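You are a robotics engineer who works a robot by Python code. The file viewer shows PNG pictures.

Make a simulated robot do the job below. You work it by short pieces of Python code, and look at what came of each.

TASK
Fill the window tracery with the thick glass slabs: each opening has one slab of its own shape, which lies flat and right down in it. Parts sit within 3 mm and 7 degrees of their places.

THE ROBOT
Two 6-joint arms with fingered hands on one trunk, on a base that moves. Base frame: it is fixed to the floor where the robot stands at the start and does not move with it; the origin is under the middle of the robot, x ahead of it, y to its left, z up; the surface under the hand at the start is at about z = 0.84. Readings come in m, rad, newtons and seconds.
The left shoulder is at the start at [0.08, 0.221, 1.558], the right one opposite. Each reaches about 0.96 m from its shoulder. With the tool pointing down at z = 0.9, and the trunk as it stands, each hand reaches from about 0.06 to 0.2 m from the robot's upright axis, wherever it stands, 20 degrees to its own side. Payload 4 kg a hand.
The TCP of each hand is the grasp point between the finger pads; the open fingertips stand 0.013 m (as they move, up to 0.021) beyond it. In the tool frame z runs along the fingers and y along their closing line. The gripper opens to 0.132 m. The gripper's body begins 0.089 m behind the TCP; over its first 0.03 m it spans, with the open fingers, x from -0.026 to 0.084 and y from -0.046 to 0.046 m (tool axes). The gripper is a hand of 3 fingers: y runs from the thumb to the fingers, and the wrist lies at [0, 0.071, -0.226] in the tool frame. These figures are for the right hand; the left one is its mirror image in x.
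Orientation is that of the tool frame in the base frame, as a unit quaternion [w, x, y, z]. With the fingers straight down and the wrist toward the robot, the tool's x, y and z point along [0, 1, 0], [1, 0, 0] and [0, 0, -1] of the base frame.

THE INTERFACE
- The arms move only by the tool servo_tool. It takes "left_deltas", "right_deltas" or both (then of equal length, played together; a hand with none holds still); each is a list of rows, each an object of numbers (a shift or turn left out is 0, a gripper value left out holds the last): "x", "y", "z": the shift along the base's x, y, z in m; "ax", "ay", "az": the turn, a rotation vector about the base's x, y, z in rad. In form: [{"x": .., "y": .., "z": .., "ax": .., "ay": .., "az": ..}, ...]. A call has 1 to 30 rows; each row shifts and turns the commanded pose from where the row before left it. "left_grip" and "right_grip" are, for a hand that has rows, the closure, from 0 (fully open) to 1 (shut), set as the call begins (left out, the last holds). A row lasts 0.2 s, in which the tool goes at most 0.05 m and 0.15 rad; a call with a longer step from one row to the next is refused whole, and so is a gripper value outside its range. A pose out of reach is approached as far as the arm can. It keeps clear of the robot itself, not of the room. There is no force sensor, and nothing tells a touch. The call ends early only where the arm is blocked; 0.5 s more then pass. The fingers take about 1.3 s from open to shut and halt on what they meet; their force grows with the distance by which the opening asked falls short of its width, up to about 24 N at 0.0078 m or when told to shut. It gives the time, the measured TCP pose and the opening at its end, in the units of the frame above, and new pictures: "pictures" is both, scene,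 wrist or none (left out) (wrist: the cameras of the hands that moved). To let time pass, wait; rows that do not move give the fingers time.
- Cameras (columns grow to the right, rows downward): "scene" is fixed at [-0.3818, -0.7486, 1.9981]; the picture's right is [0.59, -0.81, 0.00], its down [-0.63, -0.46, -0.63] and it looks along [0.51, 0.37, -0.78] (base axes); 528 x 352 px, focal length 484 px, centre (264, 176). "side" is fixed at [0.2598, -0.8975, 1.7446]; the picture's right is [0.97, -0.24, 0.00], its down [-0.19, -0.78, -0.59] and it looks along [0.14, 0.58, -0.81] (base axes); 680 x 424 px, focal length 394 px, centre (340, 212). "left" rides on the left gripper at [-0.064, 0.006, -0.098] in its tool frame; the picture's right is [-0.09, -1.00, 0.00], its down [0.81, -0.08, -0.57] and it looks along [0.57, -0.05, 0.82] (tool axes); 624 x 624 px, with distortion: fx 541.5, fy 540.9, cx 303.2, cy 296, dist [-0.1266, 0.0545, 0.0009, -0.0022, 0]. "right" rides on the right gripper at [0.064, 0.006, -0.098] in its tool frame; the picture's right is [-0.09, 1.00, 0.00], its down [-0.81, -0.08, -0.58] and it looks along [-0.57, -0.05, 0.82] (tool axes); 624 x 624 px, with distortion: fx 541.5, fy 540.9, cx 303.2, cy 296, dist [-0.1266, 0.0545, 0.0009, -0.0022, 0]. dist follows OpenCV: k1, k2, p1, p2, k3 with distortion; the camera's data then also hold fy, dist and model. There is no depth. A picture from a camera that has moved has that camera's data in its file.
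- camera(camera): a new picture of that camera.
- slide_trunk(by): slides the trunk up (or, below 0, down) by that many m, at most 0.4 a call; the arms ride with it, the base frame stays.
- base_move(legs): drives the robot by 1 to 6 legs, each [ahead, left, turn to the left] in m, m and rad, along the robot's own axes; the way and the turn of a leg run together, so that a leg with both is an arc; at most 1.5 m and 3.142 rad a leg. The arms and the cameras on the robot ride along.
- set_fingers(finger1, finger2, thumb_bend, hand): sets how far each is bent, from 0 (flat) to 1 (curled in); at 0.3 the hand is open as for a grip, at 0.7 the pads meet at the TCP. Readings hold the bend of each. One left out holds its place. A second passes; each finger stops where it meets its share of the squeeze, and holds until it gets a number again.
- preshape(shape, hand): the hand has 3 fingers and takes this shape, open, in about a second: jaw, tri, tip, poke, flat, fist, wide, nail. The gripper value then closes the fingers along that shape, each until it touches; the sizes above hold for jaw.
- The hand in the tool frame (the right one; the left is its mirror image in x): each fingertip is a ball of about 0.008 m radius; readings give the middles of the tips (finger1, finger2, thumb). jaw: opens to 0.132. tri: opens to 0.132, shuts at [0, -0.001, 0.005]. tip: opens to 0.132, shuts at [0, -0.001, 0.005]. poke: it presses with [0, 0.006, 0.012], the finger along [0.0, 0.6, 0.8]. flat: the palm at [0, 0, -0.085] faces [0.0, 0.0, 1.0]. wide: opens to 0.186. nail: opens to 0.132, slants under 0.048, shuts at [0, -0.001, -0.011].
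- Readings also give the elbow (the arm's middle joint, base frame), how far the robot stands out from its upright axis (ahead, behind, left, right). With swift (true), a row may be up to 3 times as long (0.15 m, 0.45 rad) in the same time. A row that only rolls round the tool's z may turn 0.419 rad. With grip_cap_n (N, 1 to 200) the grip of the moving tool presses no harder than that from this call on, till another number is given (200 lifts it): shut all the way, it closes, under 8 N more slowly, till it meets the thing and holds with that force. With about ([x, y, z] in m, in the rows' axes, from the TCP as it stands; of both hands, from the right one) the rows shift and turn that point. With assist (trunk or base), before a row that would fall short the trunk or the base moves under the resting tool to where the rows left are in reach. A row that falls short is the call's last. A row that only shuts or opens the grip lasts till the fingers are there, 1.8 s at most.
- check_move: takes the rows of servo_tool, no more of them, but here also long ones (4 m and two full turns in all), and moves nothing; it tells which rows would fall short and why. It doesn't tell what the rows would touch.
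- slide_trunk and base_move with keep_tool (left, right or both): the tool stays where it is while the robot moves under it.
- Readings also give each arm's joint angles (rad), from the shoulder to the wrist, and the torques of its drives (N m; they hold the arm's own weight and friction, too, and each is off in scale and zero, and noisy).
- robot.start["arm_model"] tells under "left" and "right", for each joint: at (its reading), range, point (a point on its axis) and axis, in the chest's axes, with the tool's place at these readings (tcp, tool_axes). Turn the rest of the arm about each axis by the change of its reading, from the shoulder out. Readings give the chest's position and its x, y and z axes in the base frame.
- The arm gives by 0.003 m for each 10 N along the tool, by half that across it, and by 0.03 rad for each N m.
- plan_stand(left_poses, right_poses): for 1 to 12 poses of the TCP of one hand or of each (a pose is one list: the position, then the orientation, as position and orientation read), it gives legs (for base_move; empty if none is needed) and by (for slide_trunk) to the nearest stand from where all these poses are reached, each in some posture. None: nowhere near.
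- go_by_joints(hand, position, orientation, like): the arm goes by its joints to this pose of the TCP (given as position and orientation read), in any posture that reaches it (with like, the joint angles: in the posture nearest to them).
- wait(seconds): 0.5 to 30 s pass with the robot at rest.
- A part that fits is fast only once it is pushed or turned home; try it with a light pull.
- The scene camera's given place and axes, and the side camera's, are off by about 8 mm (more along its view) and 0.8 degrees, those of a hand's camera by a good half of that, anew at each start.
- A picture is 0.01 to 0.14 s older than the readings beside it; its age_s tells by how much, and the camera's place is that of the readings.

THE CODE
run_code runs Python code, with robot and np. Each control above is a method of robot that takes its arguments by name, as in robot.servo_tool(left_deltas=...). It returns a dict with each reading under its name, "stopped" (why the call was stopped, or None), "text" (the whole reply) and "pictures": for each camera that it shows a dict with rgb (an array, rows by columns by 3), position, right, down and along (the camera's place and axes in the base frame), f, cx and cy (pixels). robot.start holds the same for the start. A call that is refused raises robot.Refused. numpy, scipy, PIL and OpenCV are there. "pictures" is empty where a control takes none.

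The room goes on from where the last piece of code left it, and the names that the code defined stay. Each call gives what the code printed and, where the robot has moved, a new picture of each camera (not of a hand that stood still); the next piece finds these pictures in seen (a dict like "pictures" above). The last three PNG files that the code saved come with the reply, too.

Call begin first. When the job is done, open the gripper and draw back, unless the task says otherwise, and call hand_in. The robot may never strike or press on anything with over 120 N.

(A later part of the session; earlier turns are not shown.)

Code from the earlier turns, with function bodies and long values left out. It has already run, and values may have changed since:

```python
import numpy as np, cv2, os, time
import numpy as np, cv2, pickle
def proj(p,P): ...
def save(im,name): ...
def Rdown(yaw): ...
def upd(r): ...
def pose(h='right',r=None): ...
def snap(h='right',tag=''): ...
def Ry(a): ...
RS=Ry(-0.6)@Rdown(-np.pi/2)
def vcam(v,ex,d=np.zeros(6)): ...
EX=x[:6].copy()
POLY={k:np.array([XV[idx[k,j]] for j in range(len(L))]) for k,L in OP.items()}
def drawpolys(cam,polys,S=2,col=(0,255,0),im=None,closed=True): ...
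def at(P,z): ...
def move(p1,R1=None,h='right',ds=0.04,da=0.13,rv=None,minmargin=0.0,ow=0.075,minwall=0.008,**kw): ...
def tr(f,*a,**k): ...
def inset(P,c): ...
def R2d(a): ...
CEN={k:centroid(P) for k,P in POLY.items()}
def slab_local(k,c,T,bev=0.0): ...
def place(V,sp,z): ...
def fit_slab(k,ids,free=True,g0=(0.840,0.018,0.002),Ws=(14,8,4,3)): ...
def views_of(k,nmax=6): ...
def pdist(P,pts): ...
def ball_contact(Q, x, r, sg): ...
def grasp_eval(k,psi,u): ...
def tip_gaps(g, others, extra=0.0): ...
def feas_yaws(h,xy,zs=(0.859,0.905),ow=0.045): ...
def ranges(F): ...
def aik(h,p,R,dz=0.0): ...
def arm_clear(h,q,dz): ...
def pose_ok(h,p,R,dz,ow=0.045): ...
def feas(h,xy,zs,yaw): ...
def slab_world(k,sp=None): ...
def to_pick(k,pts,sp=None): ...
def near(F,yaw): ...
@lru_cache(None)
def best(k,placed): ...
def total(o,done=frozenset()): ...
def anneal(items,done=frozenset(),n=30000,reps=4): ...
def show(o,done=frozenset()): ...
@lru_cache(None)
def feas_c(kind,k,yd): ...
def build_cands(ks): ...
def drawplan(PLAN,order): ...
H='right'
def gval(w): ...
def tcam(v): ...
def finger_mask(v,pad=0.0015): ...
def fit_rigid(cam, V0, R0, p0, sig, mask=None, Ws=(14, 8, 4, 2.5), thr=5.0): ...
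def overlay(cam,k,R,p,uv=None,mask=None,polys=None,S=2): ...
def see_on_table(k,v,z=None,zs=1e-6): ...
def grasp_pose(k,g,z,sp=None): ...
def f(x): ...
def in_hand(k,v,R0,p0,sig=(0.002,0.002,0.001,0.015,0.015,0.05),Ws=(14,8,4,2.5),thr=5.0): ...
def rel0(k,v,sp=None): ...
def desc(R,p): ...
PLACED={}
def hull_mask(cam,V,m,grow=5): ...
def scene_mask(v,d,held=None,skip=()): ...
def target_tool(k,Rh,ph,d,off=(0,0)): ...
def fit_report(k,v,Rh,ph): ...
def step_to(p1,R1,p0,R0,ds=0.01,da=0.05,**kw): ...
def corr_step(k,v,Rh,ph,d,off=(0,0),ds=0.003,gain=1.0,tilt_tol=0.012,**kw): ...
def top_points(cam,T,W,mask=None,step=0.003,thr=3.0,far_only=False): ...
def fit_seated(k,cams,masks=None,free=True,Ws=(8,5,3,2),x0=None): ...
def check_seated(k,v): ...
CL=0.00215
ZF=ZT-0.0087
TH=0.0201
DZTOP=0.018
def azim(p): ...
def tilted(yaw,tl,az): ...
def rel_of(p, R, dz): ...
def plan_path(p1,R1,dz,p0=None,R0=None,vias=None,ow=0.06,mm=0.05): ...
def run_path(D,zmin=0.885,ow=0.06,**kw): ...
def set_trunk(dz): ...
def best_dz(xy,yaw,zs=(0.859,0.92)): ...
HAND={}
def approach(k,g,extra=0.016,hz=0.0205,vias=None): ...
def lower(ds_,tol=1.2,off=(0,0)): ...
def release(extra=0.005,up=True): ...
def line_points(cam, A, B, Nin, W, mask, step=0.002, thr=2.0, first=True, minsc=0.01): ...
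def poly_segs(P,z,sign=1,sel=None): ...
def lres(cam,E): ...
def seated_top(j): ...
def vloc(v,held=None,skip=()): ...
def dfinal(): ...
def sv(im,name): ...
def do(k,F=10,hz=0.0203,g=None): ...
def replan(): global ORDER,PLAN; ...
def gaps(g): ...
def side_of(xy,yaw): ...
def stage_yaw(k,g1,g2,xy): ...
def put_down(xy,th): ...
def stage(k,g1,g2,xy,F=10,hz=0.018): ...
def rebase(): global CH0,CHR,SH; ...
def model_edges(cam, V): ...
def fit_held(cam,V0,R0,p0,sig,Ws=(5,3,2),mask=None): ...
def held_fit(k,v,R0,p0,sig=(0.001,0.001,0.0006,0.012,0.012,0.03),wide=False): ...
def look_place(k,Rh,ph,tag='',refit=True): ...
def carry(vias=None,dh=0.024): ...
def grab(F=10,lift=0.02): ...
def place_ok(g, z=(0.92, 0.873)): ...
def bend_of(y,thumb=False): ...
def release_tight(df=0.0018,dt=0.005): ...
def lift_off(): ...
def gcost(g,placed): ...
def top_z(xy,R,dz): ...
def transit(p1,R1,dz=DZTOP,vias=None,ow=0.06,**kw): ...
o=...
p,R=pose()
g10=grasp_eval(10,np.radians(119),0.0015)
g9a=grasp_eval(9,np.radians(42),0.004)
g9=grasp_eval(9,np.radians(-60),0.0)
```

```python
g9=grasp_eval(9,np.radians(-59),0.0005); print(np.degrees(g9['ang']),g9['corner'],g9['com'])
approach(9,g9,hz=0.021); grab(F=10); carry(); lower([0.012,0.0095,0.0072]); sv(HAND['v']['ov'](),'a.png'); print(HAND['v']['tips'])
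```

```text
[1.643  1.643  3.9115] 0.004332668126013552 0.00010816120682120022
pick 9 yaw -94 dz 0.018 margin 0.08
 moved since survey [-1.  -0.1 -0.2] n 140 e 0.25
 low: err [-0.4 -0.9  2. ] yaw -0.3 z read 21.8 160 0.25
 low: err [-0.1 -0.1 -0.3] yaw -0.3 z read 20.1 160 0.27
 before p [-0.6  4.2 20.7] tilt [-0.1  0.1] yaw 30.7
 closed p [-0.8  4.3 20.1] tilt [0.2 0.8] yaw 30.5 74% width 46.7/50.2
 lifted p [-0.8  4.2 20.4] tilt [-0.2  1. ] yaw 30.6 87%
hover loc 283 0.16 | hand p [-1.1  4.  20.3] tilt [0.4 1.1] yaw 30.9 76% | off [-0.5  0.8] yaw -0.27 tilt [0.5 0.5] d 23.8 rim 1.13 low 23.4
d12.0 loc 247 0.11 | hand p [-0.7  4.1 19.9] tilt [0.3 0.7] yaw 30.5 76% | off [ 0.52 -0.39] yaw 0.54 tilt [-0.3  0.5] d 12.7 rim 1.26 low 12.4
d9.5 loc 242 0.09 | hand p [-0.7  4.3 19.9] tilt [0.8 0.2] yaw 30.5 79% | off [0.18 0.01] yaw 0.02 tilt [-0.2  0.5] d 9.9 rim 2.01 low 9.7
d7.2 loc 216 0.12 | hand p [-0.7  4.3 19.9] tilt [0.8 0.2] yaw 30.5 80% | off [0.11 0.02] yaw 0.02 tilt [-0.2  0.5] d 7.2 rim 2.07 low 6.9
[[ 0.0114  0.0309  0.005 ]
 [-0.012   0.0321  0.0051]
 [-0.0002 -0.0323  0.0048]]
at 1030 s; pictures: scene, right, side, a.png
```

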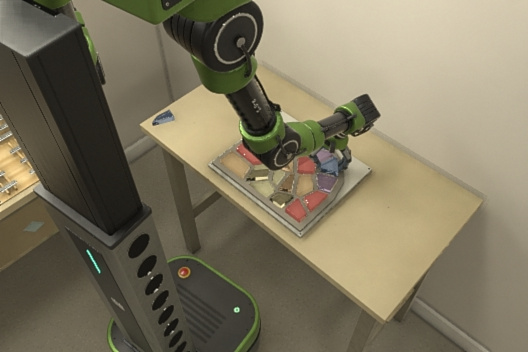

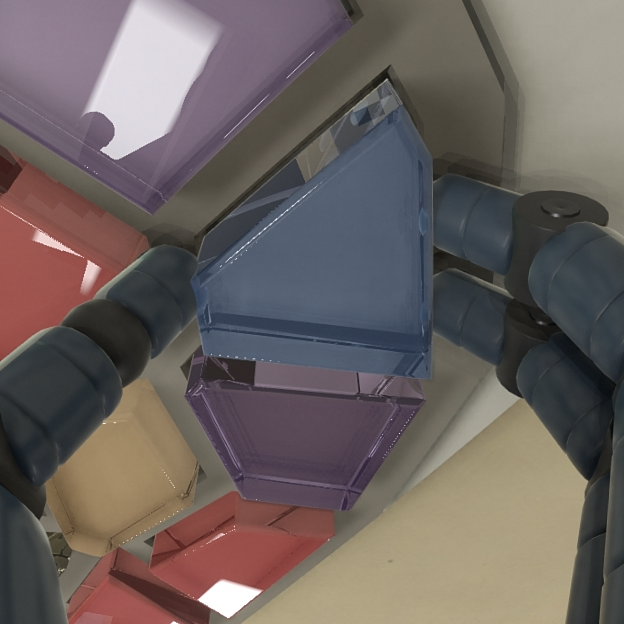

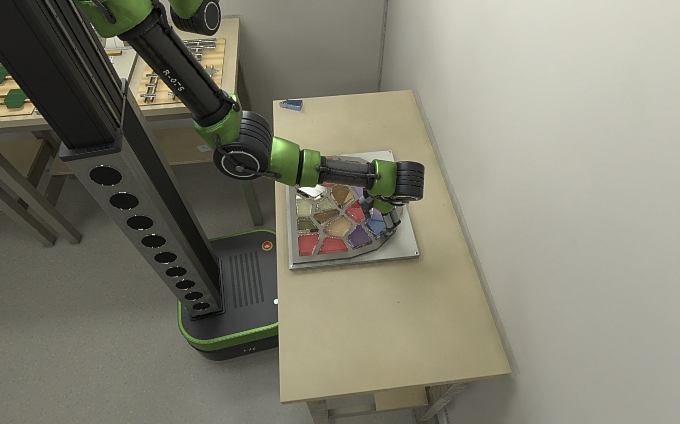

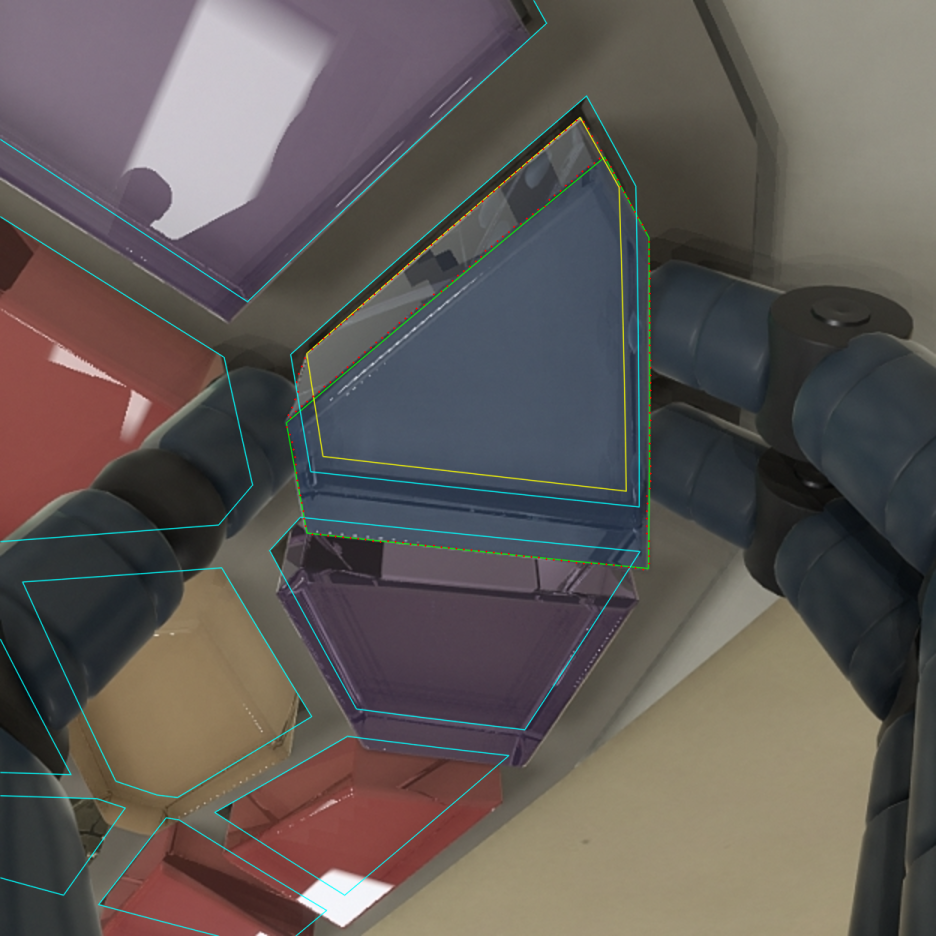

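```python
release_tight(df=0.0045,dt=0.0018); lift_off(); os.replace('a.png','c.png')
transit([0.45,-0.25,0.93],Rdown(np.radians(-110)),ow=0.04)
r=upd(robot.base_move(legs=[[0,0.07,0]])); rebase()
g4=grasp_eval(4,np.radians(-147),-0.002); print(gaps(g4),[pose_ok(H,np.r_[g4['c'],z],Rdown(g4['psi']),DZTOP)[0] for z in(0.875,0.92)])
approach(4,g4,hz=0.0208); grab(F=9); carry(); lower([0.012,0.0095,0.007]); sv(HAND['v']['ov'](),'a.png'); print(HAND['v']['tips'])
```

```text
bend [0.56, 0.56, 0.56] -> [0.533 0.526 0.547]
 tips [ 30.9  32.1 -32.3] -> [ 36.   37.1 -33.5] z [4.6 4.6 2.3]
seated 9 loc 282 0.10 flat fit: off [ 1.07 -0.35] yaw 0.21 inl 58/58 | free: dz corners [-2.3 -2.4 -0.9 -0.4 -1. ] inl 58/59
seated 9 loc 357 0.13 flat fit: off [ 0.94 -0.26] yaw 0.12 inl 60/63 | free: dz corners [-0.6 -0.5 -0.3 -0.5 -1.1] inl 63/63
base [-0.0009, -0.0112, 0.0] fk err [-2.2069 -1.1437  0.3621]
{3: array([-1.3, -1.4, 43.6])} [np.float64(0.4275101894485074), np.float64(0.3648495854878835)]
pick 4 yaw -113 dz 0.018 margin 0.10
 moved since survey [-1.9  0.4 -0.1] n 143 e 0.22
 low: err [-0.6  1.1  1.4] yaw -0.2 z read 21.1 140 0.28
 low: err [ 0.4  0.  -0.1] yaw -0.3 z read 18.8 146 0.29
 before p [ 2.4  0.6 20.7] tilt [-0.2 -0.1] yaw -57.3
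 closed p [ 2.3  1.5 20.8] tilt [-0.4 -0.1] yaw -57.8 74% width 23.0/29.1
 lifted p [ 2.2  1.5 20.8] tilt [0.3 0. ] yaw -57.7 72%
hover loc 140 0.07 | hand p [ 2.3  1.2 21.1] tilt [0.6 0.3] yaw -57.6 68% | off [1.69 0.71] yaw -0.42 tilt [-0.3 -0.3] d 23.7 rim 0.28 low 23.5
d12.0 loc 177 0.05 | hand p [ 2.6  1.2 21. ] tilt [0.7 0.2] yaw -57.5 88% | off [ 0.34 -0.07] yaw 0.0 tilt [-0.  -0.3] d 12.3 rim 1.91 low 12.1
d9.5 loc 182 0.05 | hand p [ 2.6  1.3 21. ] tilt [0.7 0.1] yaw -57.5 87% | off [-0.07 -0.09] yaw -0.01 tilt [-0.  -0.3] d 9.5 rim 2.04 low 9.2
d7.0 loc 177 0.05 | hand p [ 2.6  1.2 21. ] tilt [0.7 0.2] yaw -57.5 91% | off [0.09 0.14] yaw -0.0 tilt [-0.  -0.3] d 7.6 rim 1.99 low 7.4
[[ 0.0124  0.0227  0.0045]
 [-0.0118  0.02    0.0049]
 [ 0.0004 -0.0201  0.0038]]
at 1066 s; pictures: scene, right, left, side, b.png, c.png, a.png
```

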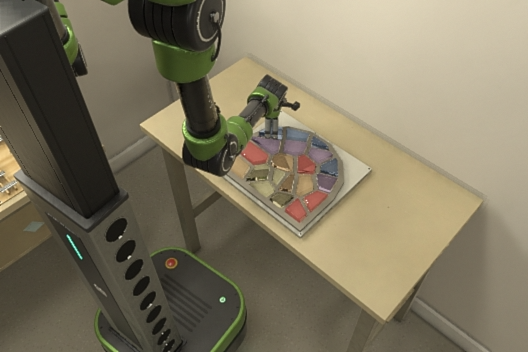

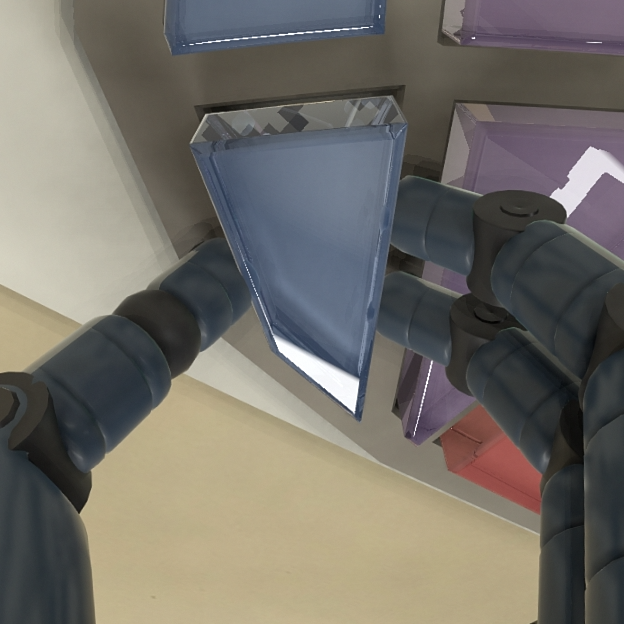

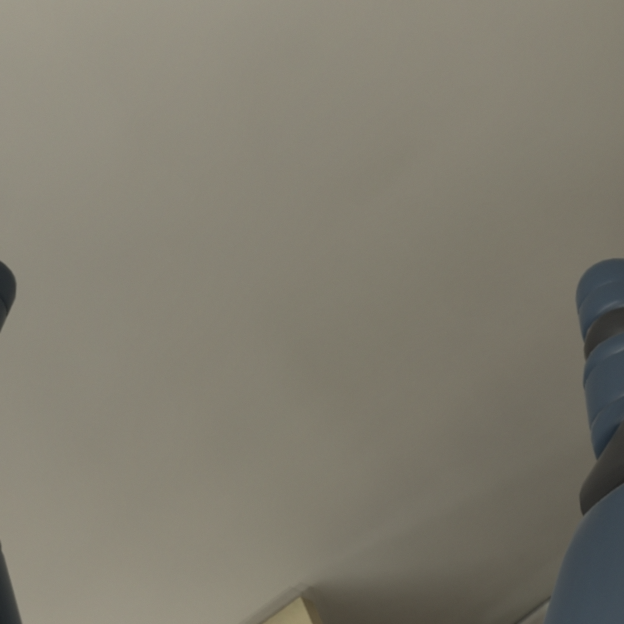

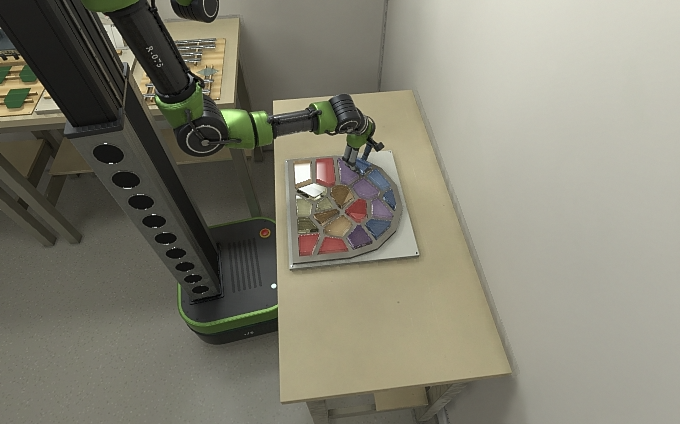

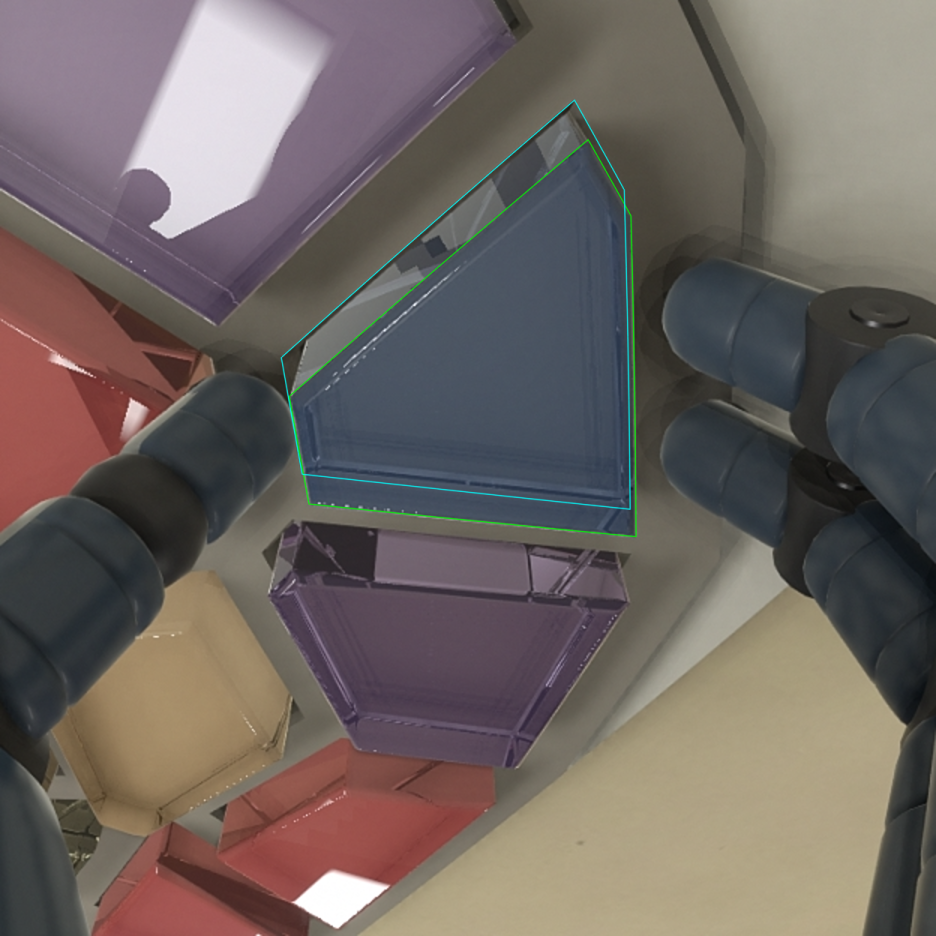

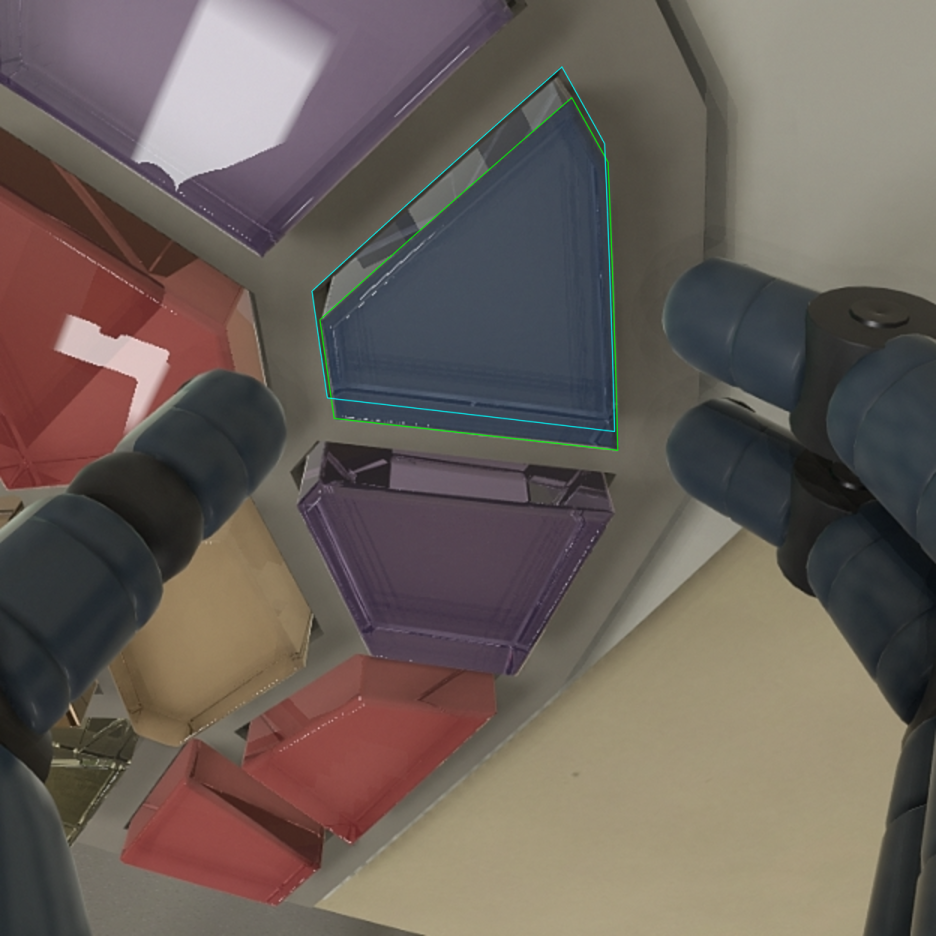

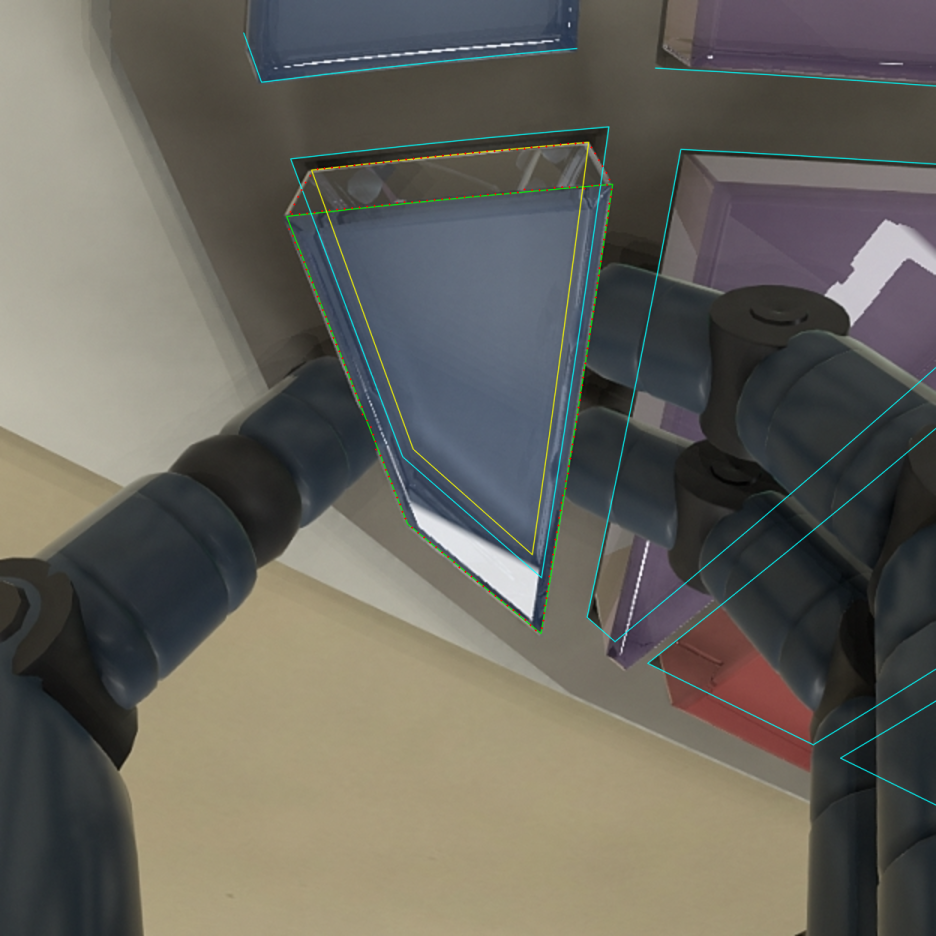

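```python
lower([0.0066]); release_tight(df=0.002,dt=0.005); lift_off()
p,R=pose(); move(np.r_[p[:2],0.94],R); upd(robot.preshape(shape='wide',hand='right'))
FV=[]
def fv(P,R,tag='final'):
    if tr(move,P,R,ow=0.105,minmargin=0.01): FV.append(snap(tag=tag))
fv((0.47,-0.2,0.96),Ry(-0.3)@Rdown(-np.pi/2))
for P in[(0.45,-0.22,1.06),(0.38,-0.13,0.96),(0.52,-0.14,0.96),(0.52,-0.30,0.96),(0.37,-0.29,0.96)]: fv(P,RS)
for P,yd in[((0.45,-0.30,0.94),-90),((0.52,-0.17,0.93),-80),((0.38,-0.14,0.94),-90),((0.36,-0.32,0.93),-110),((0.5,-0.3,0.93),-160),((0.42,-0.2,0.94),-155)]: fv(P,Rdown(np.radians(yd)))
transit([0.45,-0.2,0.94],Rdown(np.radians(100)),ow=0.105); FV.append(snap(tag='final'))
for P,yd in[((0.36,-0.14,0.93),120),((0.5,-0.15,0.93),140),((0.52,-0.3,0.93),90),((0.36,-0.31,0.93),90),((0.42,-0.27,0.94),155)]: fv(P,Rdown(np.radians(yd)))
print(len(FV)); save(cv2.resize(FV[1]['rgb'],None,fx=2,fy=2,interpolation=cv2.INTER_CUBIC),'c.png')
```

```text
d6.6 loc 158 0.05 | hand p [ 2.6  1.  21. ] tilt [ 1.  -0.1] yaw -57.4 89% | off [-0.11 -0.08] yaw -0.01 tilt [ 0.1 -0.2] d 6.7 rim 2.01 low 6.5
 bend [0.61, 0.63, 0.64] -> [0.598 0.616 0.602]
 tips [ 22.7  19.7 -20. ] -> [ 26.5  22.7 -26.2] z [5.7 3.7 5. ]
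seated 4 loc 174 0.06 flat fit: off [ 0.94 -0.49] yaw 0.52 inl 49/58 | free: dz corners [-1.  -1.1 -0.5  0.7] inl 53/57
seated 4 loc 211 0.08 flat fit: off [ 1.09 -0.33] yaw -0.10 inl 65/65 | free: dz corners [3.1 2.6 2.6 3.8] inl 64/64
18
at 1119 s; pictures: scene, right, side, b.png, a.png, c.png
```

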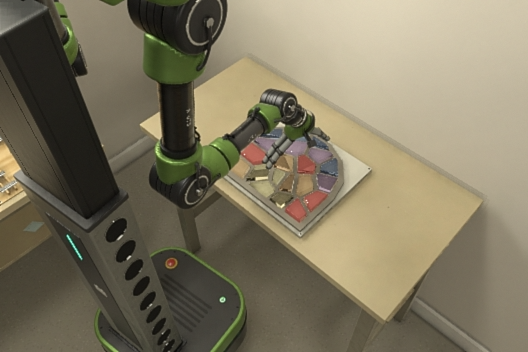

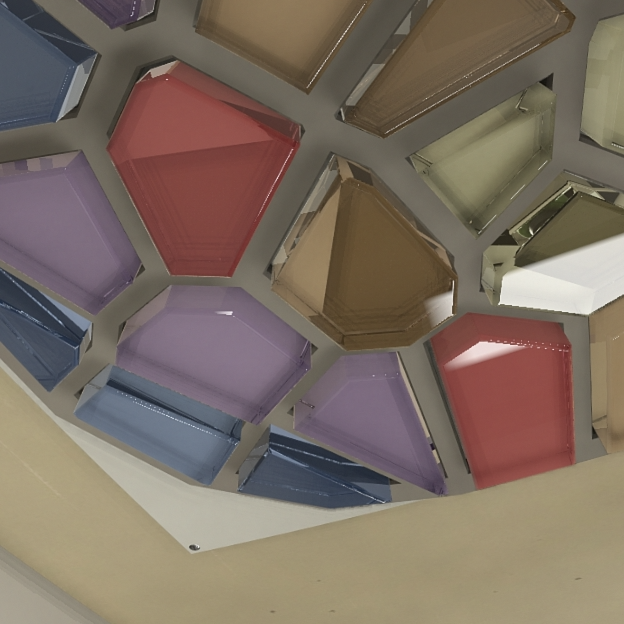

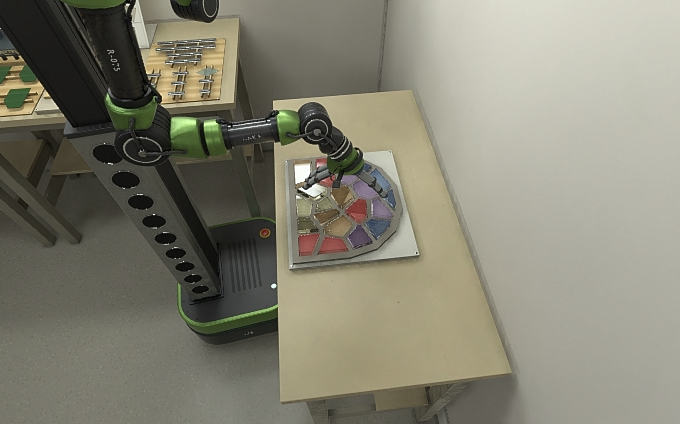

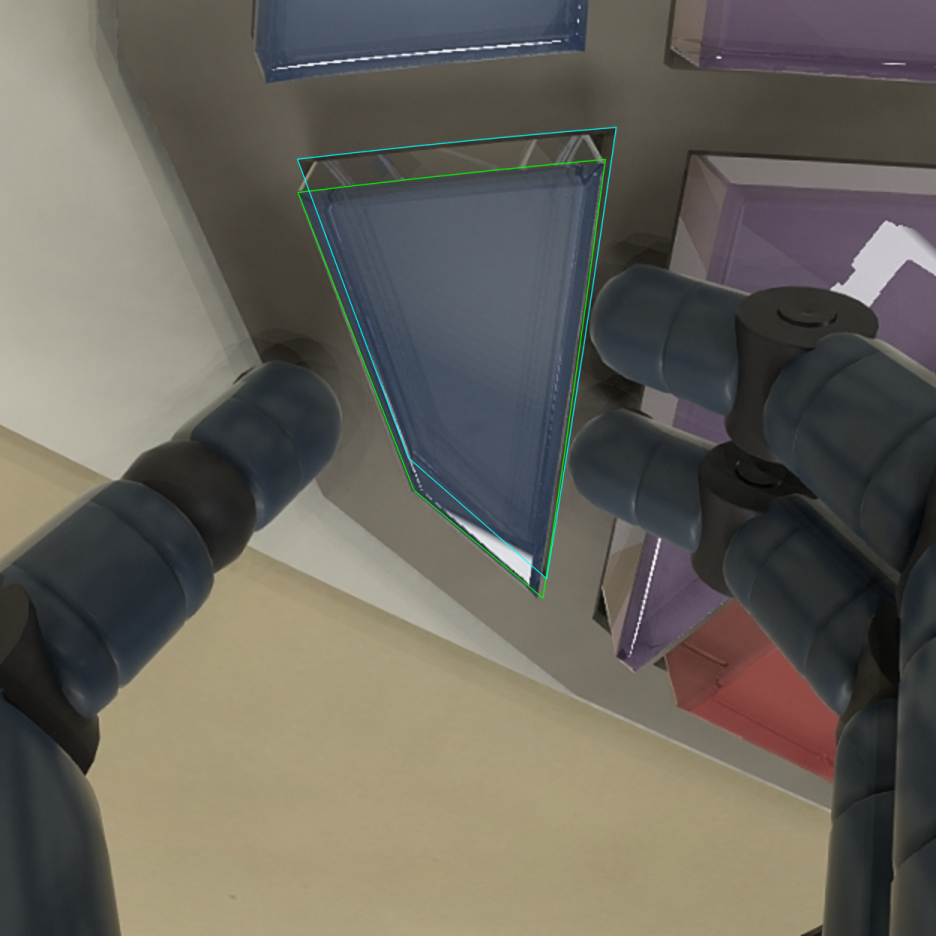

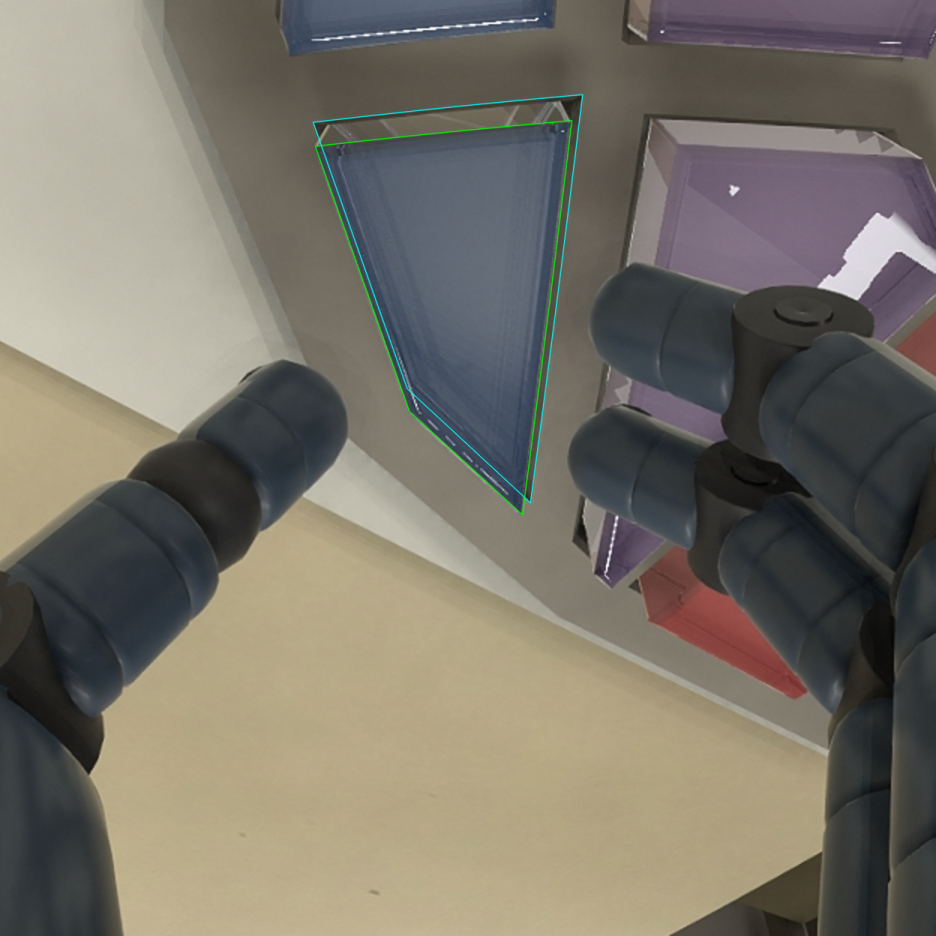

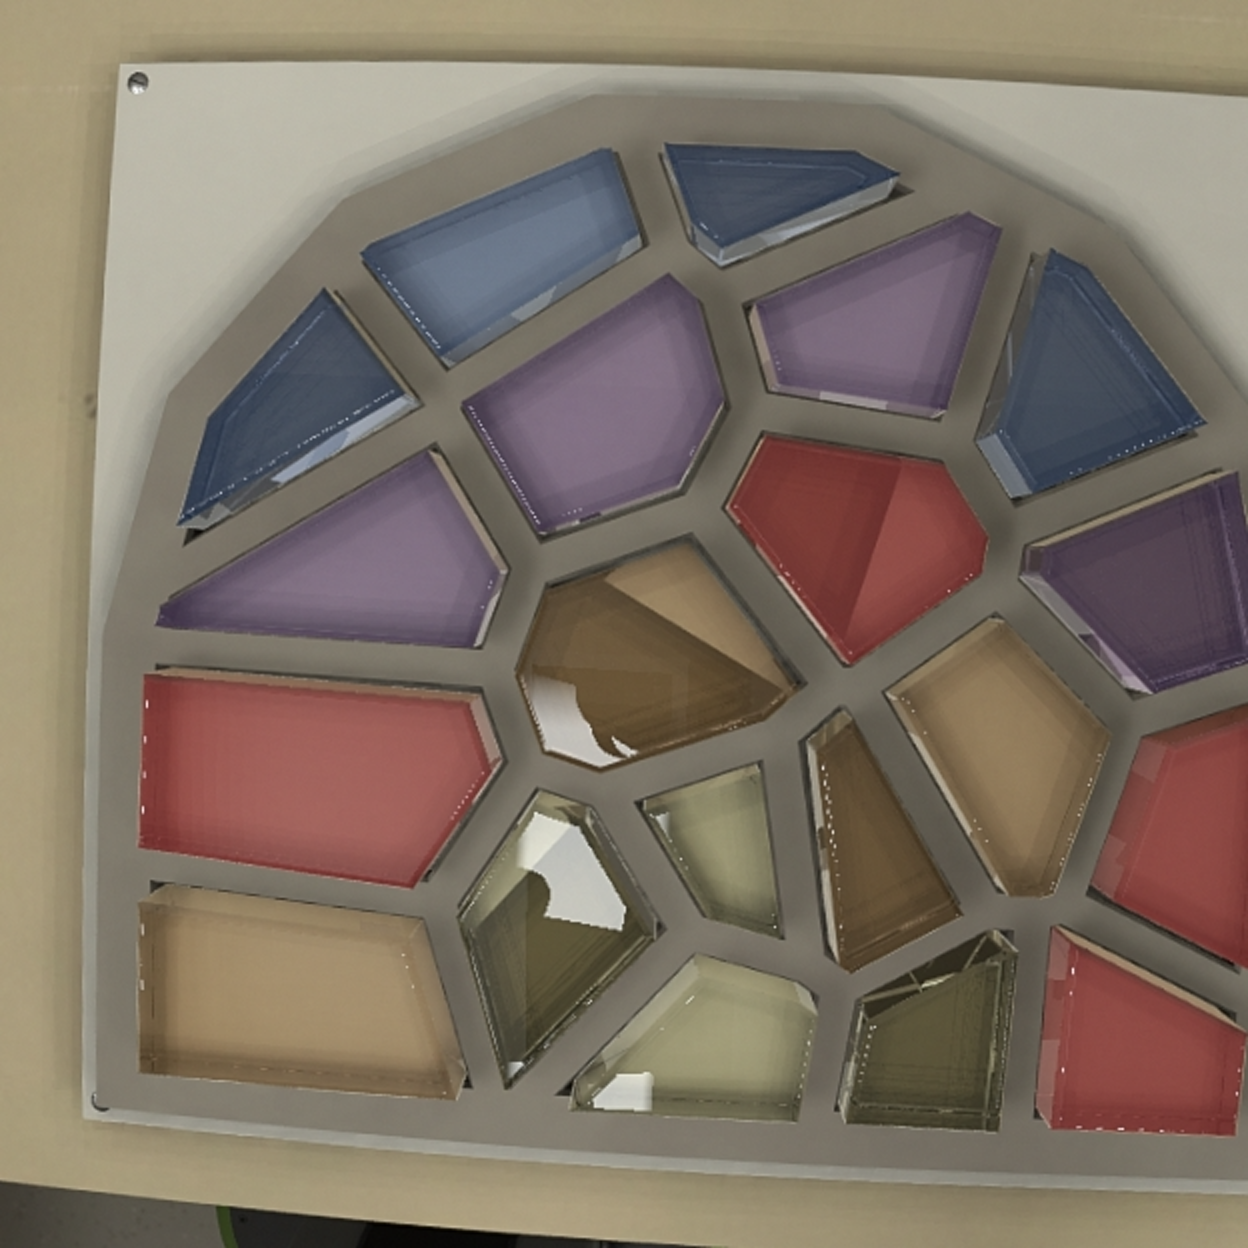

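```python
for rep in range(2):
    info=[vloc(v)[2:4] for v in FV]; cams=[vcam(v,EX,v['d']) for v in FV]; RES={}
    for k in POLY:
        cs=[c for c in cams if (lambda u:np.isfinite(u).all() and ((u>10)&(u<614)).all(1).mean()>0.7)(proj(c,at(POLY[k],ZF+TH)))]
        x,T,ni,nt=fit_seated(k,cs,Ws=(6,4,2.5,2)); RES[k]=(x,T,ni,nt,len(cs)); PLACED[k]=np.r_[T[:,:2].mean(0)-((inset(POLY[k],CL)-CEN[k])@R2d(x[5]).T).mean(0),x[5]]
print([(n,round(e,2)) for n,e in info])
for k,(x,T,ni,nt,nv) in RES.items():
    dz=(T[:,2]-ZF-TH)*1e3; print('%2d views %2d inl %3.0f%% off %s yaw %5.2f tilt %.2f  top height vs seated: %5.2f .. %5.2f mm'%(k,nv,100*ni/nt,((PLACED[k][:2]-CEN[k])*1e3).round(1),np.degrees(x[5]),np.degrees(np.hypot(x[3],x[4])),dz.min(),dz.max()))
flat=[at(seated_top(k),ZF+TH) for k in POLY]
save(np.vstack([np.hstack([drawpolys(cams[i],flat,S=1) for i in r_]) for r_ in((6,7,8),(12,14,15))]),'a.png')
```

```text
[(995, 0.14), (1311, 0.15), (597, 0.16), (599, 0.11), (718, 0.11), (950, 0.11), (645, 0.25), (734, 0.28), (473, 0.14), (606, 0.19), (721, 0.18), (680, 0.15), (558, 0.11), (448, 0.2), (365, 0.11), (373, 0.14), (624, 0.16), (724, 0.2)]
 1 views  7 inl  90% off [-0.3 -0.1] yaw  0.44 tilt 0.59  top height vs seated:  0.29 ..  1.15 mm
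 2 views  9 inl  93% off [-0.4  0.6] yaw -0.68 tilt 0.27  top height vs seated: -0.33 ..  0.08 mm
 3 views  9 inl  92% off [-0.9 -0.6] yaw  0.12 tilt 0.15  top height vs seated: -0.54 .. -0.29 mm
 4 views 10 inl  97% off [ 1.2 -0.2] yaw  0.04 tilt 0.21  top height vs seated: -0.11 ..  0.13 mm
 5 views  5 inl  95% off [-0.9  0.1] yaw -0.17 tilt 0.19  top height vs seated: -0.22 ..  0.02 mm
 6 views  6 inl  94% off [0.7 0.8] yaw  0.07 tilt 1.19  top height vs seated: -0.08 ..  0.61 mm
 7 views  8 inl  94% off [0.3 0.2] yaw -0.06 tilt 0.53  top height vs seated: -0.59 ..  0.09 mm
 8 views  5 inl  95% off [-0.8 -0.2] yaw  0.34 tilt 1.42  top height vs seated: -0.91 ..  0.46 mm
 9 views  3 inl  97% off [ 0.9 -0.4] yaw  0.17 tilt 0.80  top height vs seated: -0.68 ..  0.19 mm
10 views  6 inl  96% off [-0.1  1. ] yaw  0.09 tilt 0.38  top height vs seated: -0.55 .. -0.17 mm
11 views 10 inl  96% off [-0.7  0.7] yaw -0.15 tilt 0.37  top height vs seated: -0.49 .. -0.01 mm
12 views  4 inl  92% off [ 0.7 -0.2] yaw -0.09 tilt 0.14  top height vs seated: -0.43 .. -0.27 mm
13 views  5 inl  98% off [0.3 0.9] yaw -0.36 tilt 1.03  top height vs seated: -0.76 ..  0.30 mm
14 views  8 inl  92% off [-0.5 -0.8] yaw -0.52 tilt 0.47  top height vs seated: -0.72 .. -0.20 mm
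15 views 10 inl  94% off [ 1.1 -0.2] yaw  0.00 tilt 0.28  top height vs seated: -0.17 ..  0.04 mm
16 views 10 inl  95% off [0.5 0.7] yaw -0.38 tilt 0.16  top height vs seated: -0.39 .. -0.25 mm
17 views  6 inl  92% off [-0.4 -0.5] yaw  0.30 tilt 0.40  top height vs seated:  0.08 ..  0.61 mm
18 views  6 inl  95% off [-0.1  0.8] yaw -1.05 tilt 0.72  top height vs seated: -0.03 ..  0.64 mm
19 views  3 inl  95% off [0.7 0.8] yaw -0.70 tilt 0.61  top height vs seated: -0.28 ..  0.31 mm
20 views  4 inl  99% off [ 0.5 -0.9] yaw -0.07 tilt 0.73  top height vs seated: -0.46 ..  0.29 mm
at 1119 s; pictures: a.png
```

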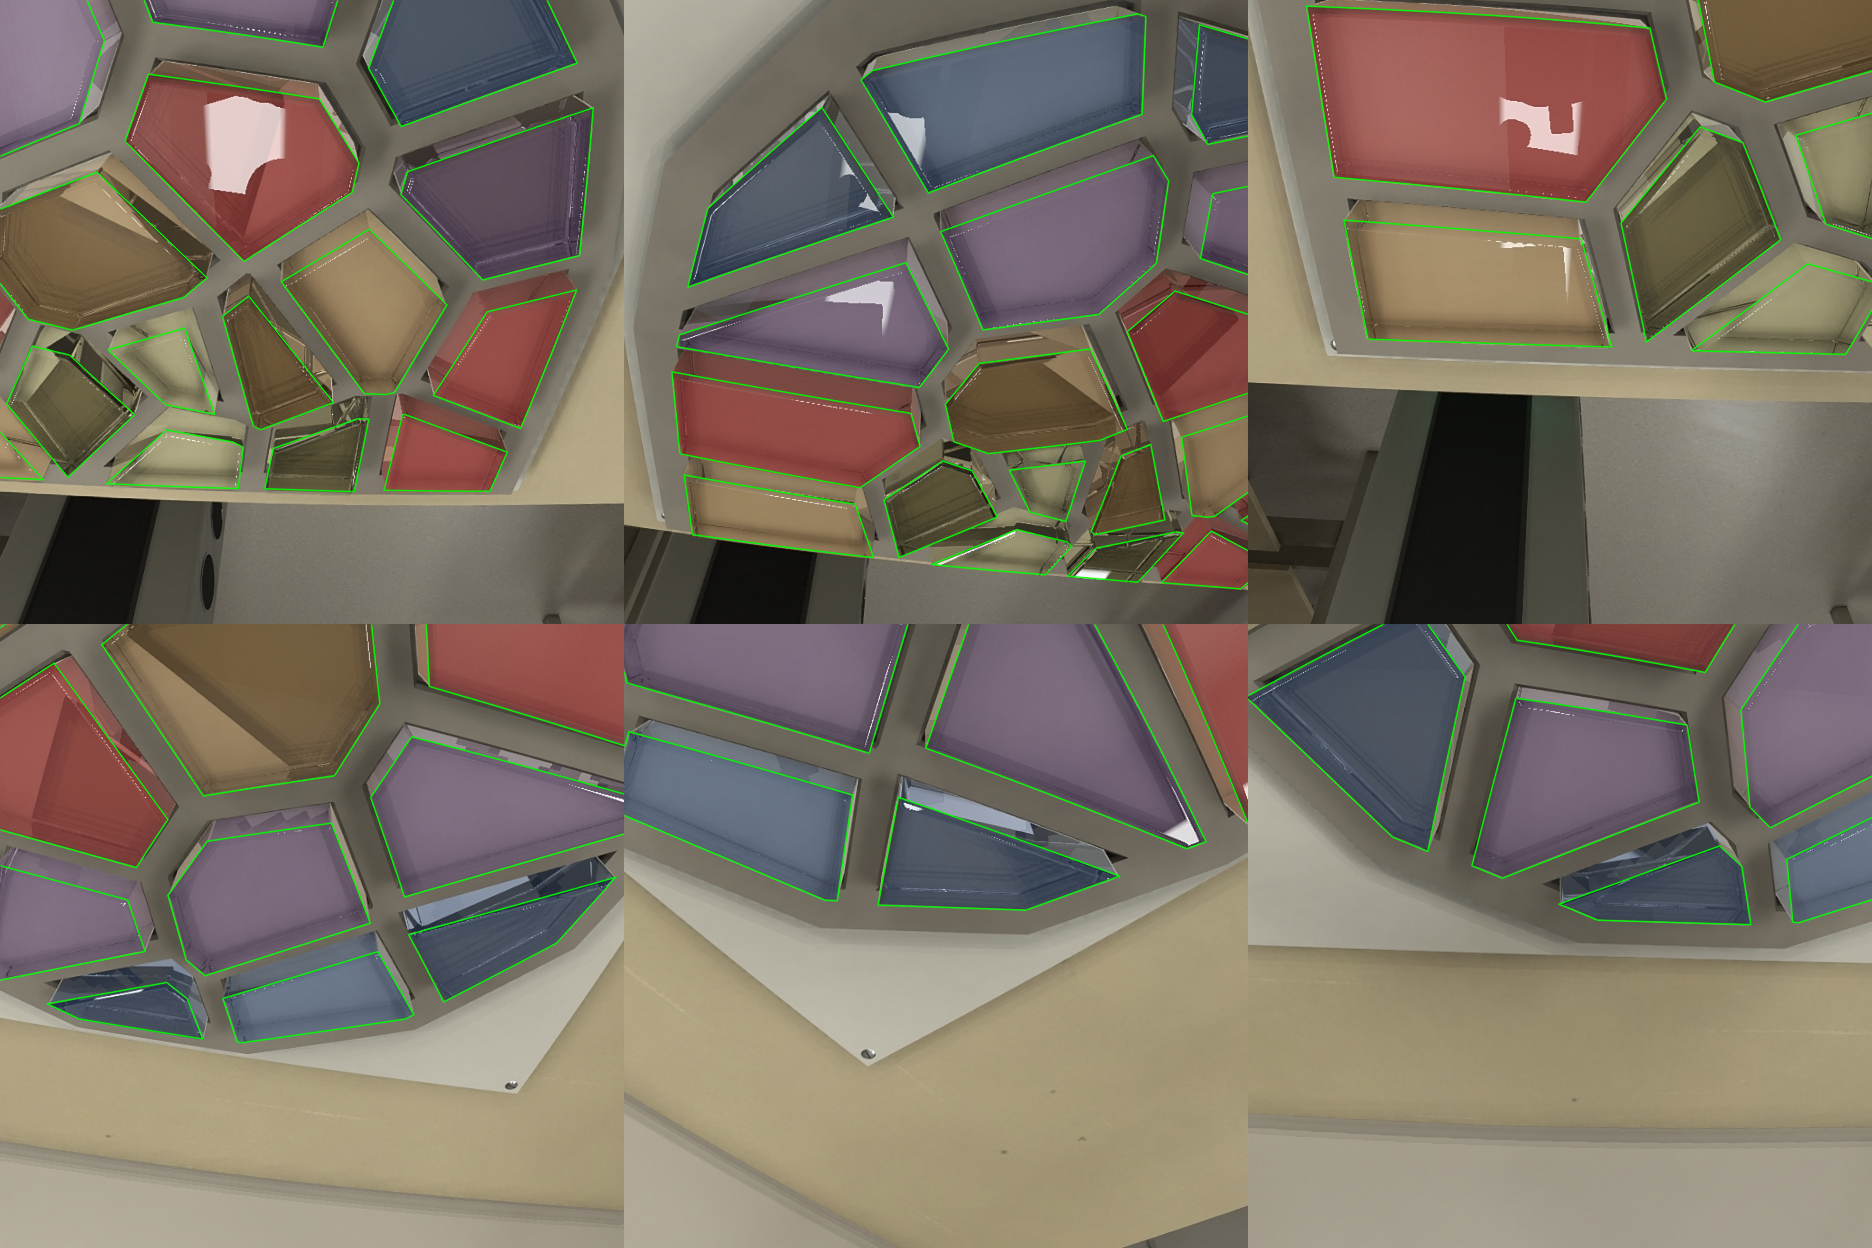

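```python
p,R=pose(); move(np.r_[p[:2],1.0],R,ow=0.105); upd(robot.preshape(shape='jaw',hand='right'))
transit([0.33,-0.58,1.05],Rdown(np.radians(80)),ow=0.075); r=upd(robot.wait(seconds=2)); print(pose()[0],r['right_width'],r['left_width'])
im=robot.camera(camera='side')['pictures']['side']['rgb']; save(cv2.resize(im[130:290,260:450],None,fx=5,fy=5,interpolation=cv2.INTER_CUBIC),'a.png')
```

```text
[ 0.3295 -0.5808  1.0486] 0.1313 0.1316
at 1127 s; pictures: scene, right, side, a.png
```

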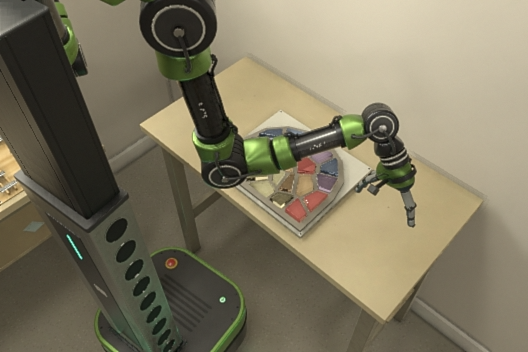

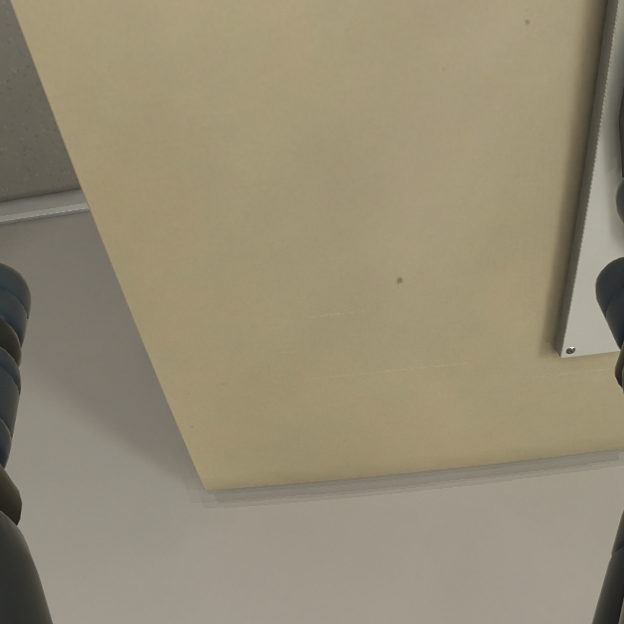

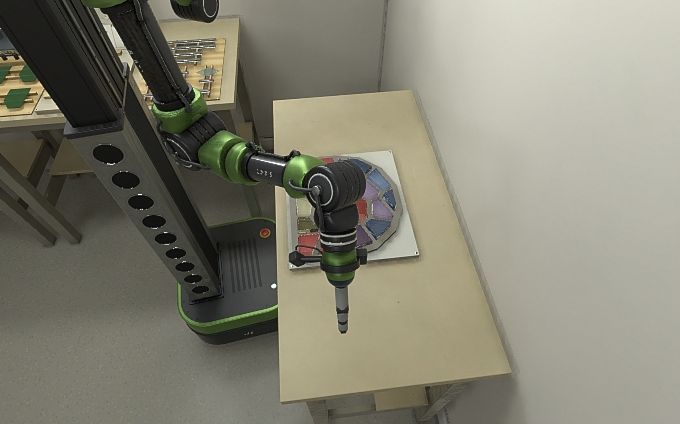

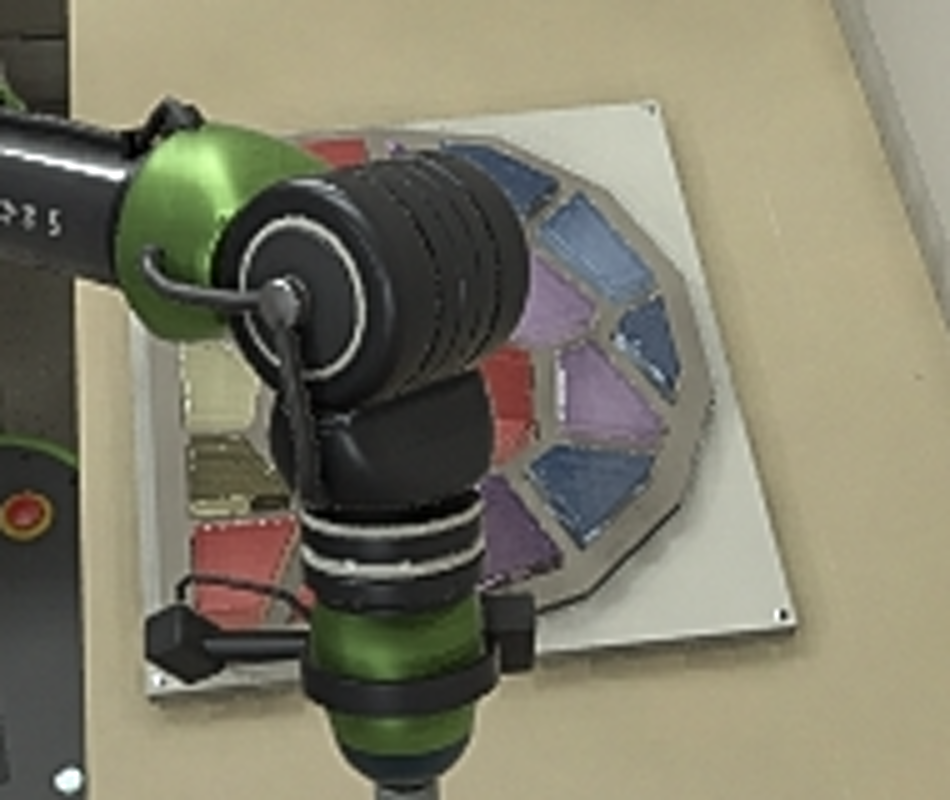

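Request:
hand_in()

```text
Handed in.
```

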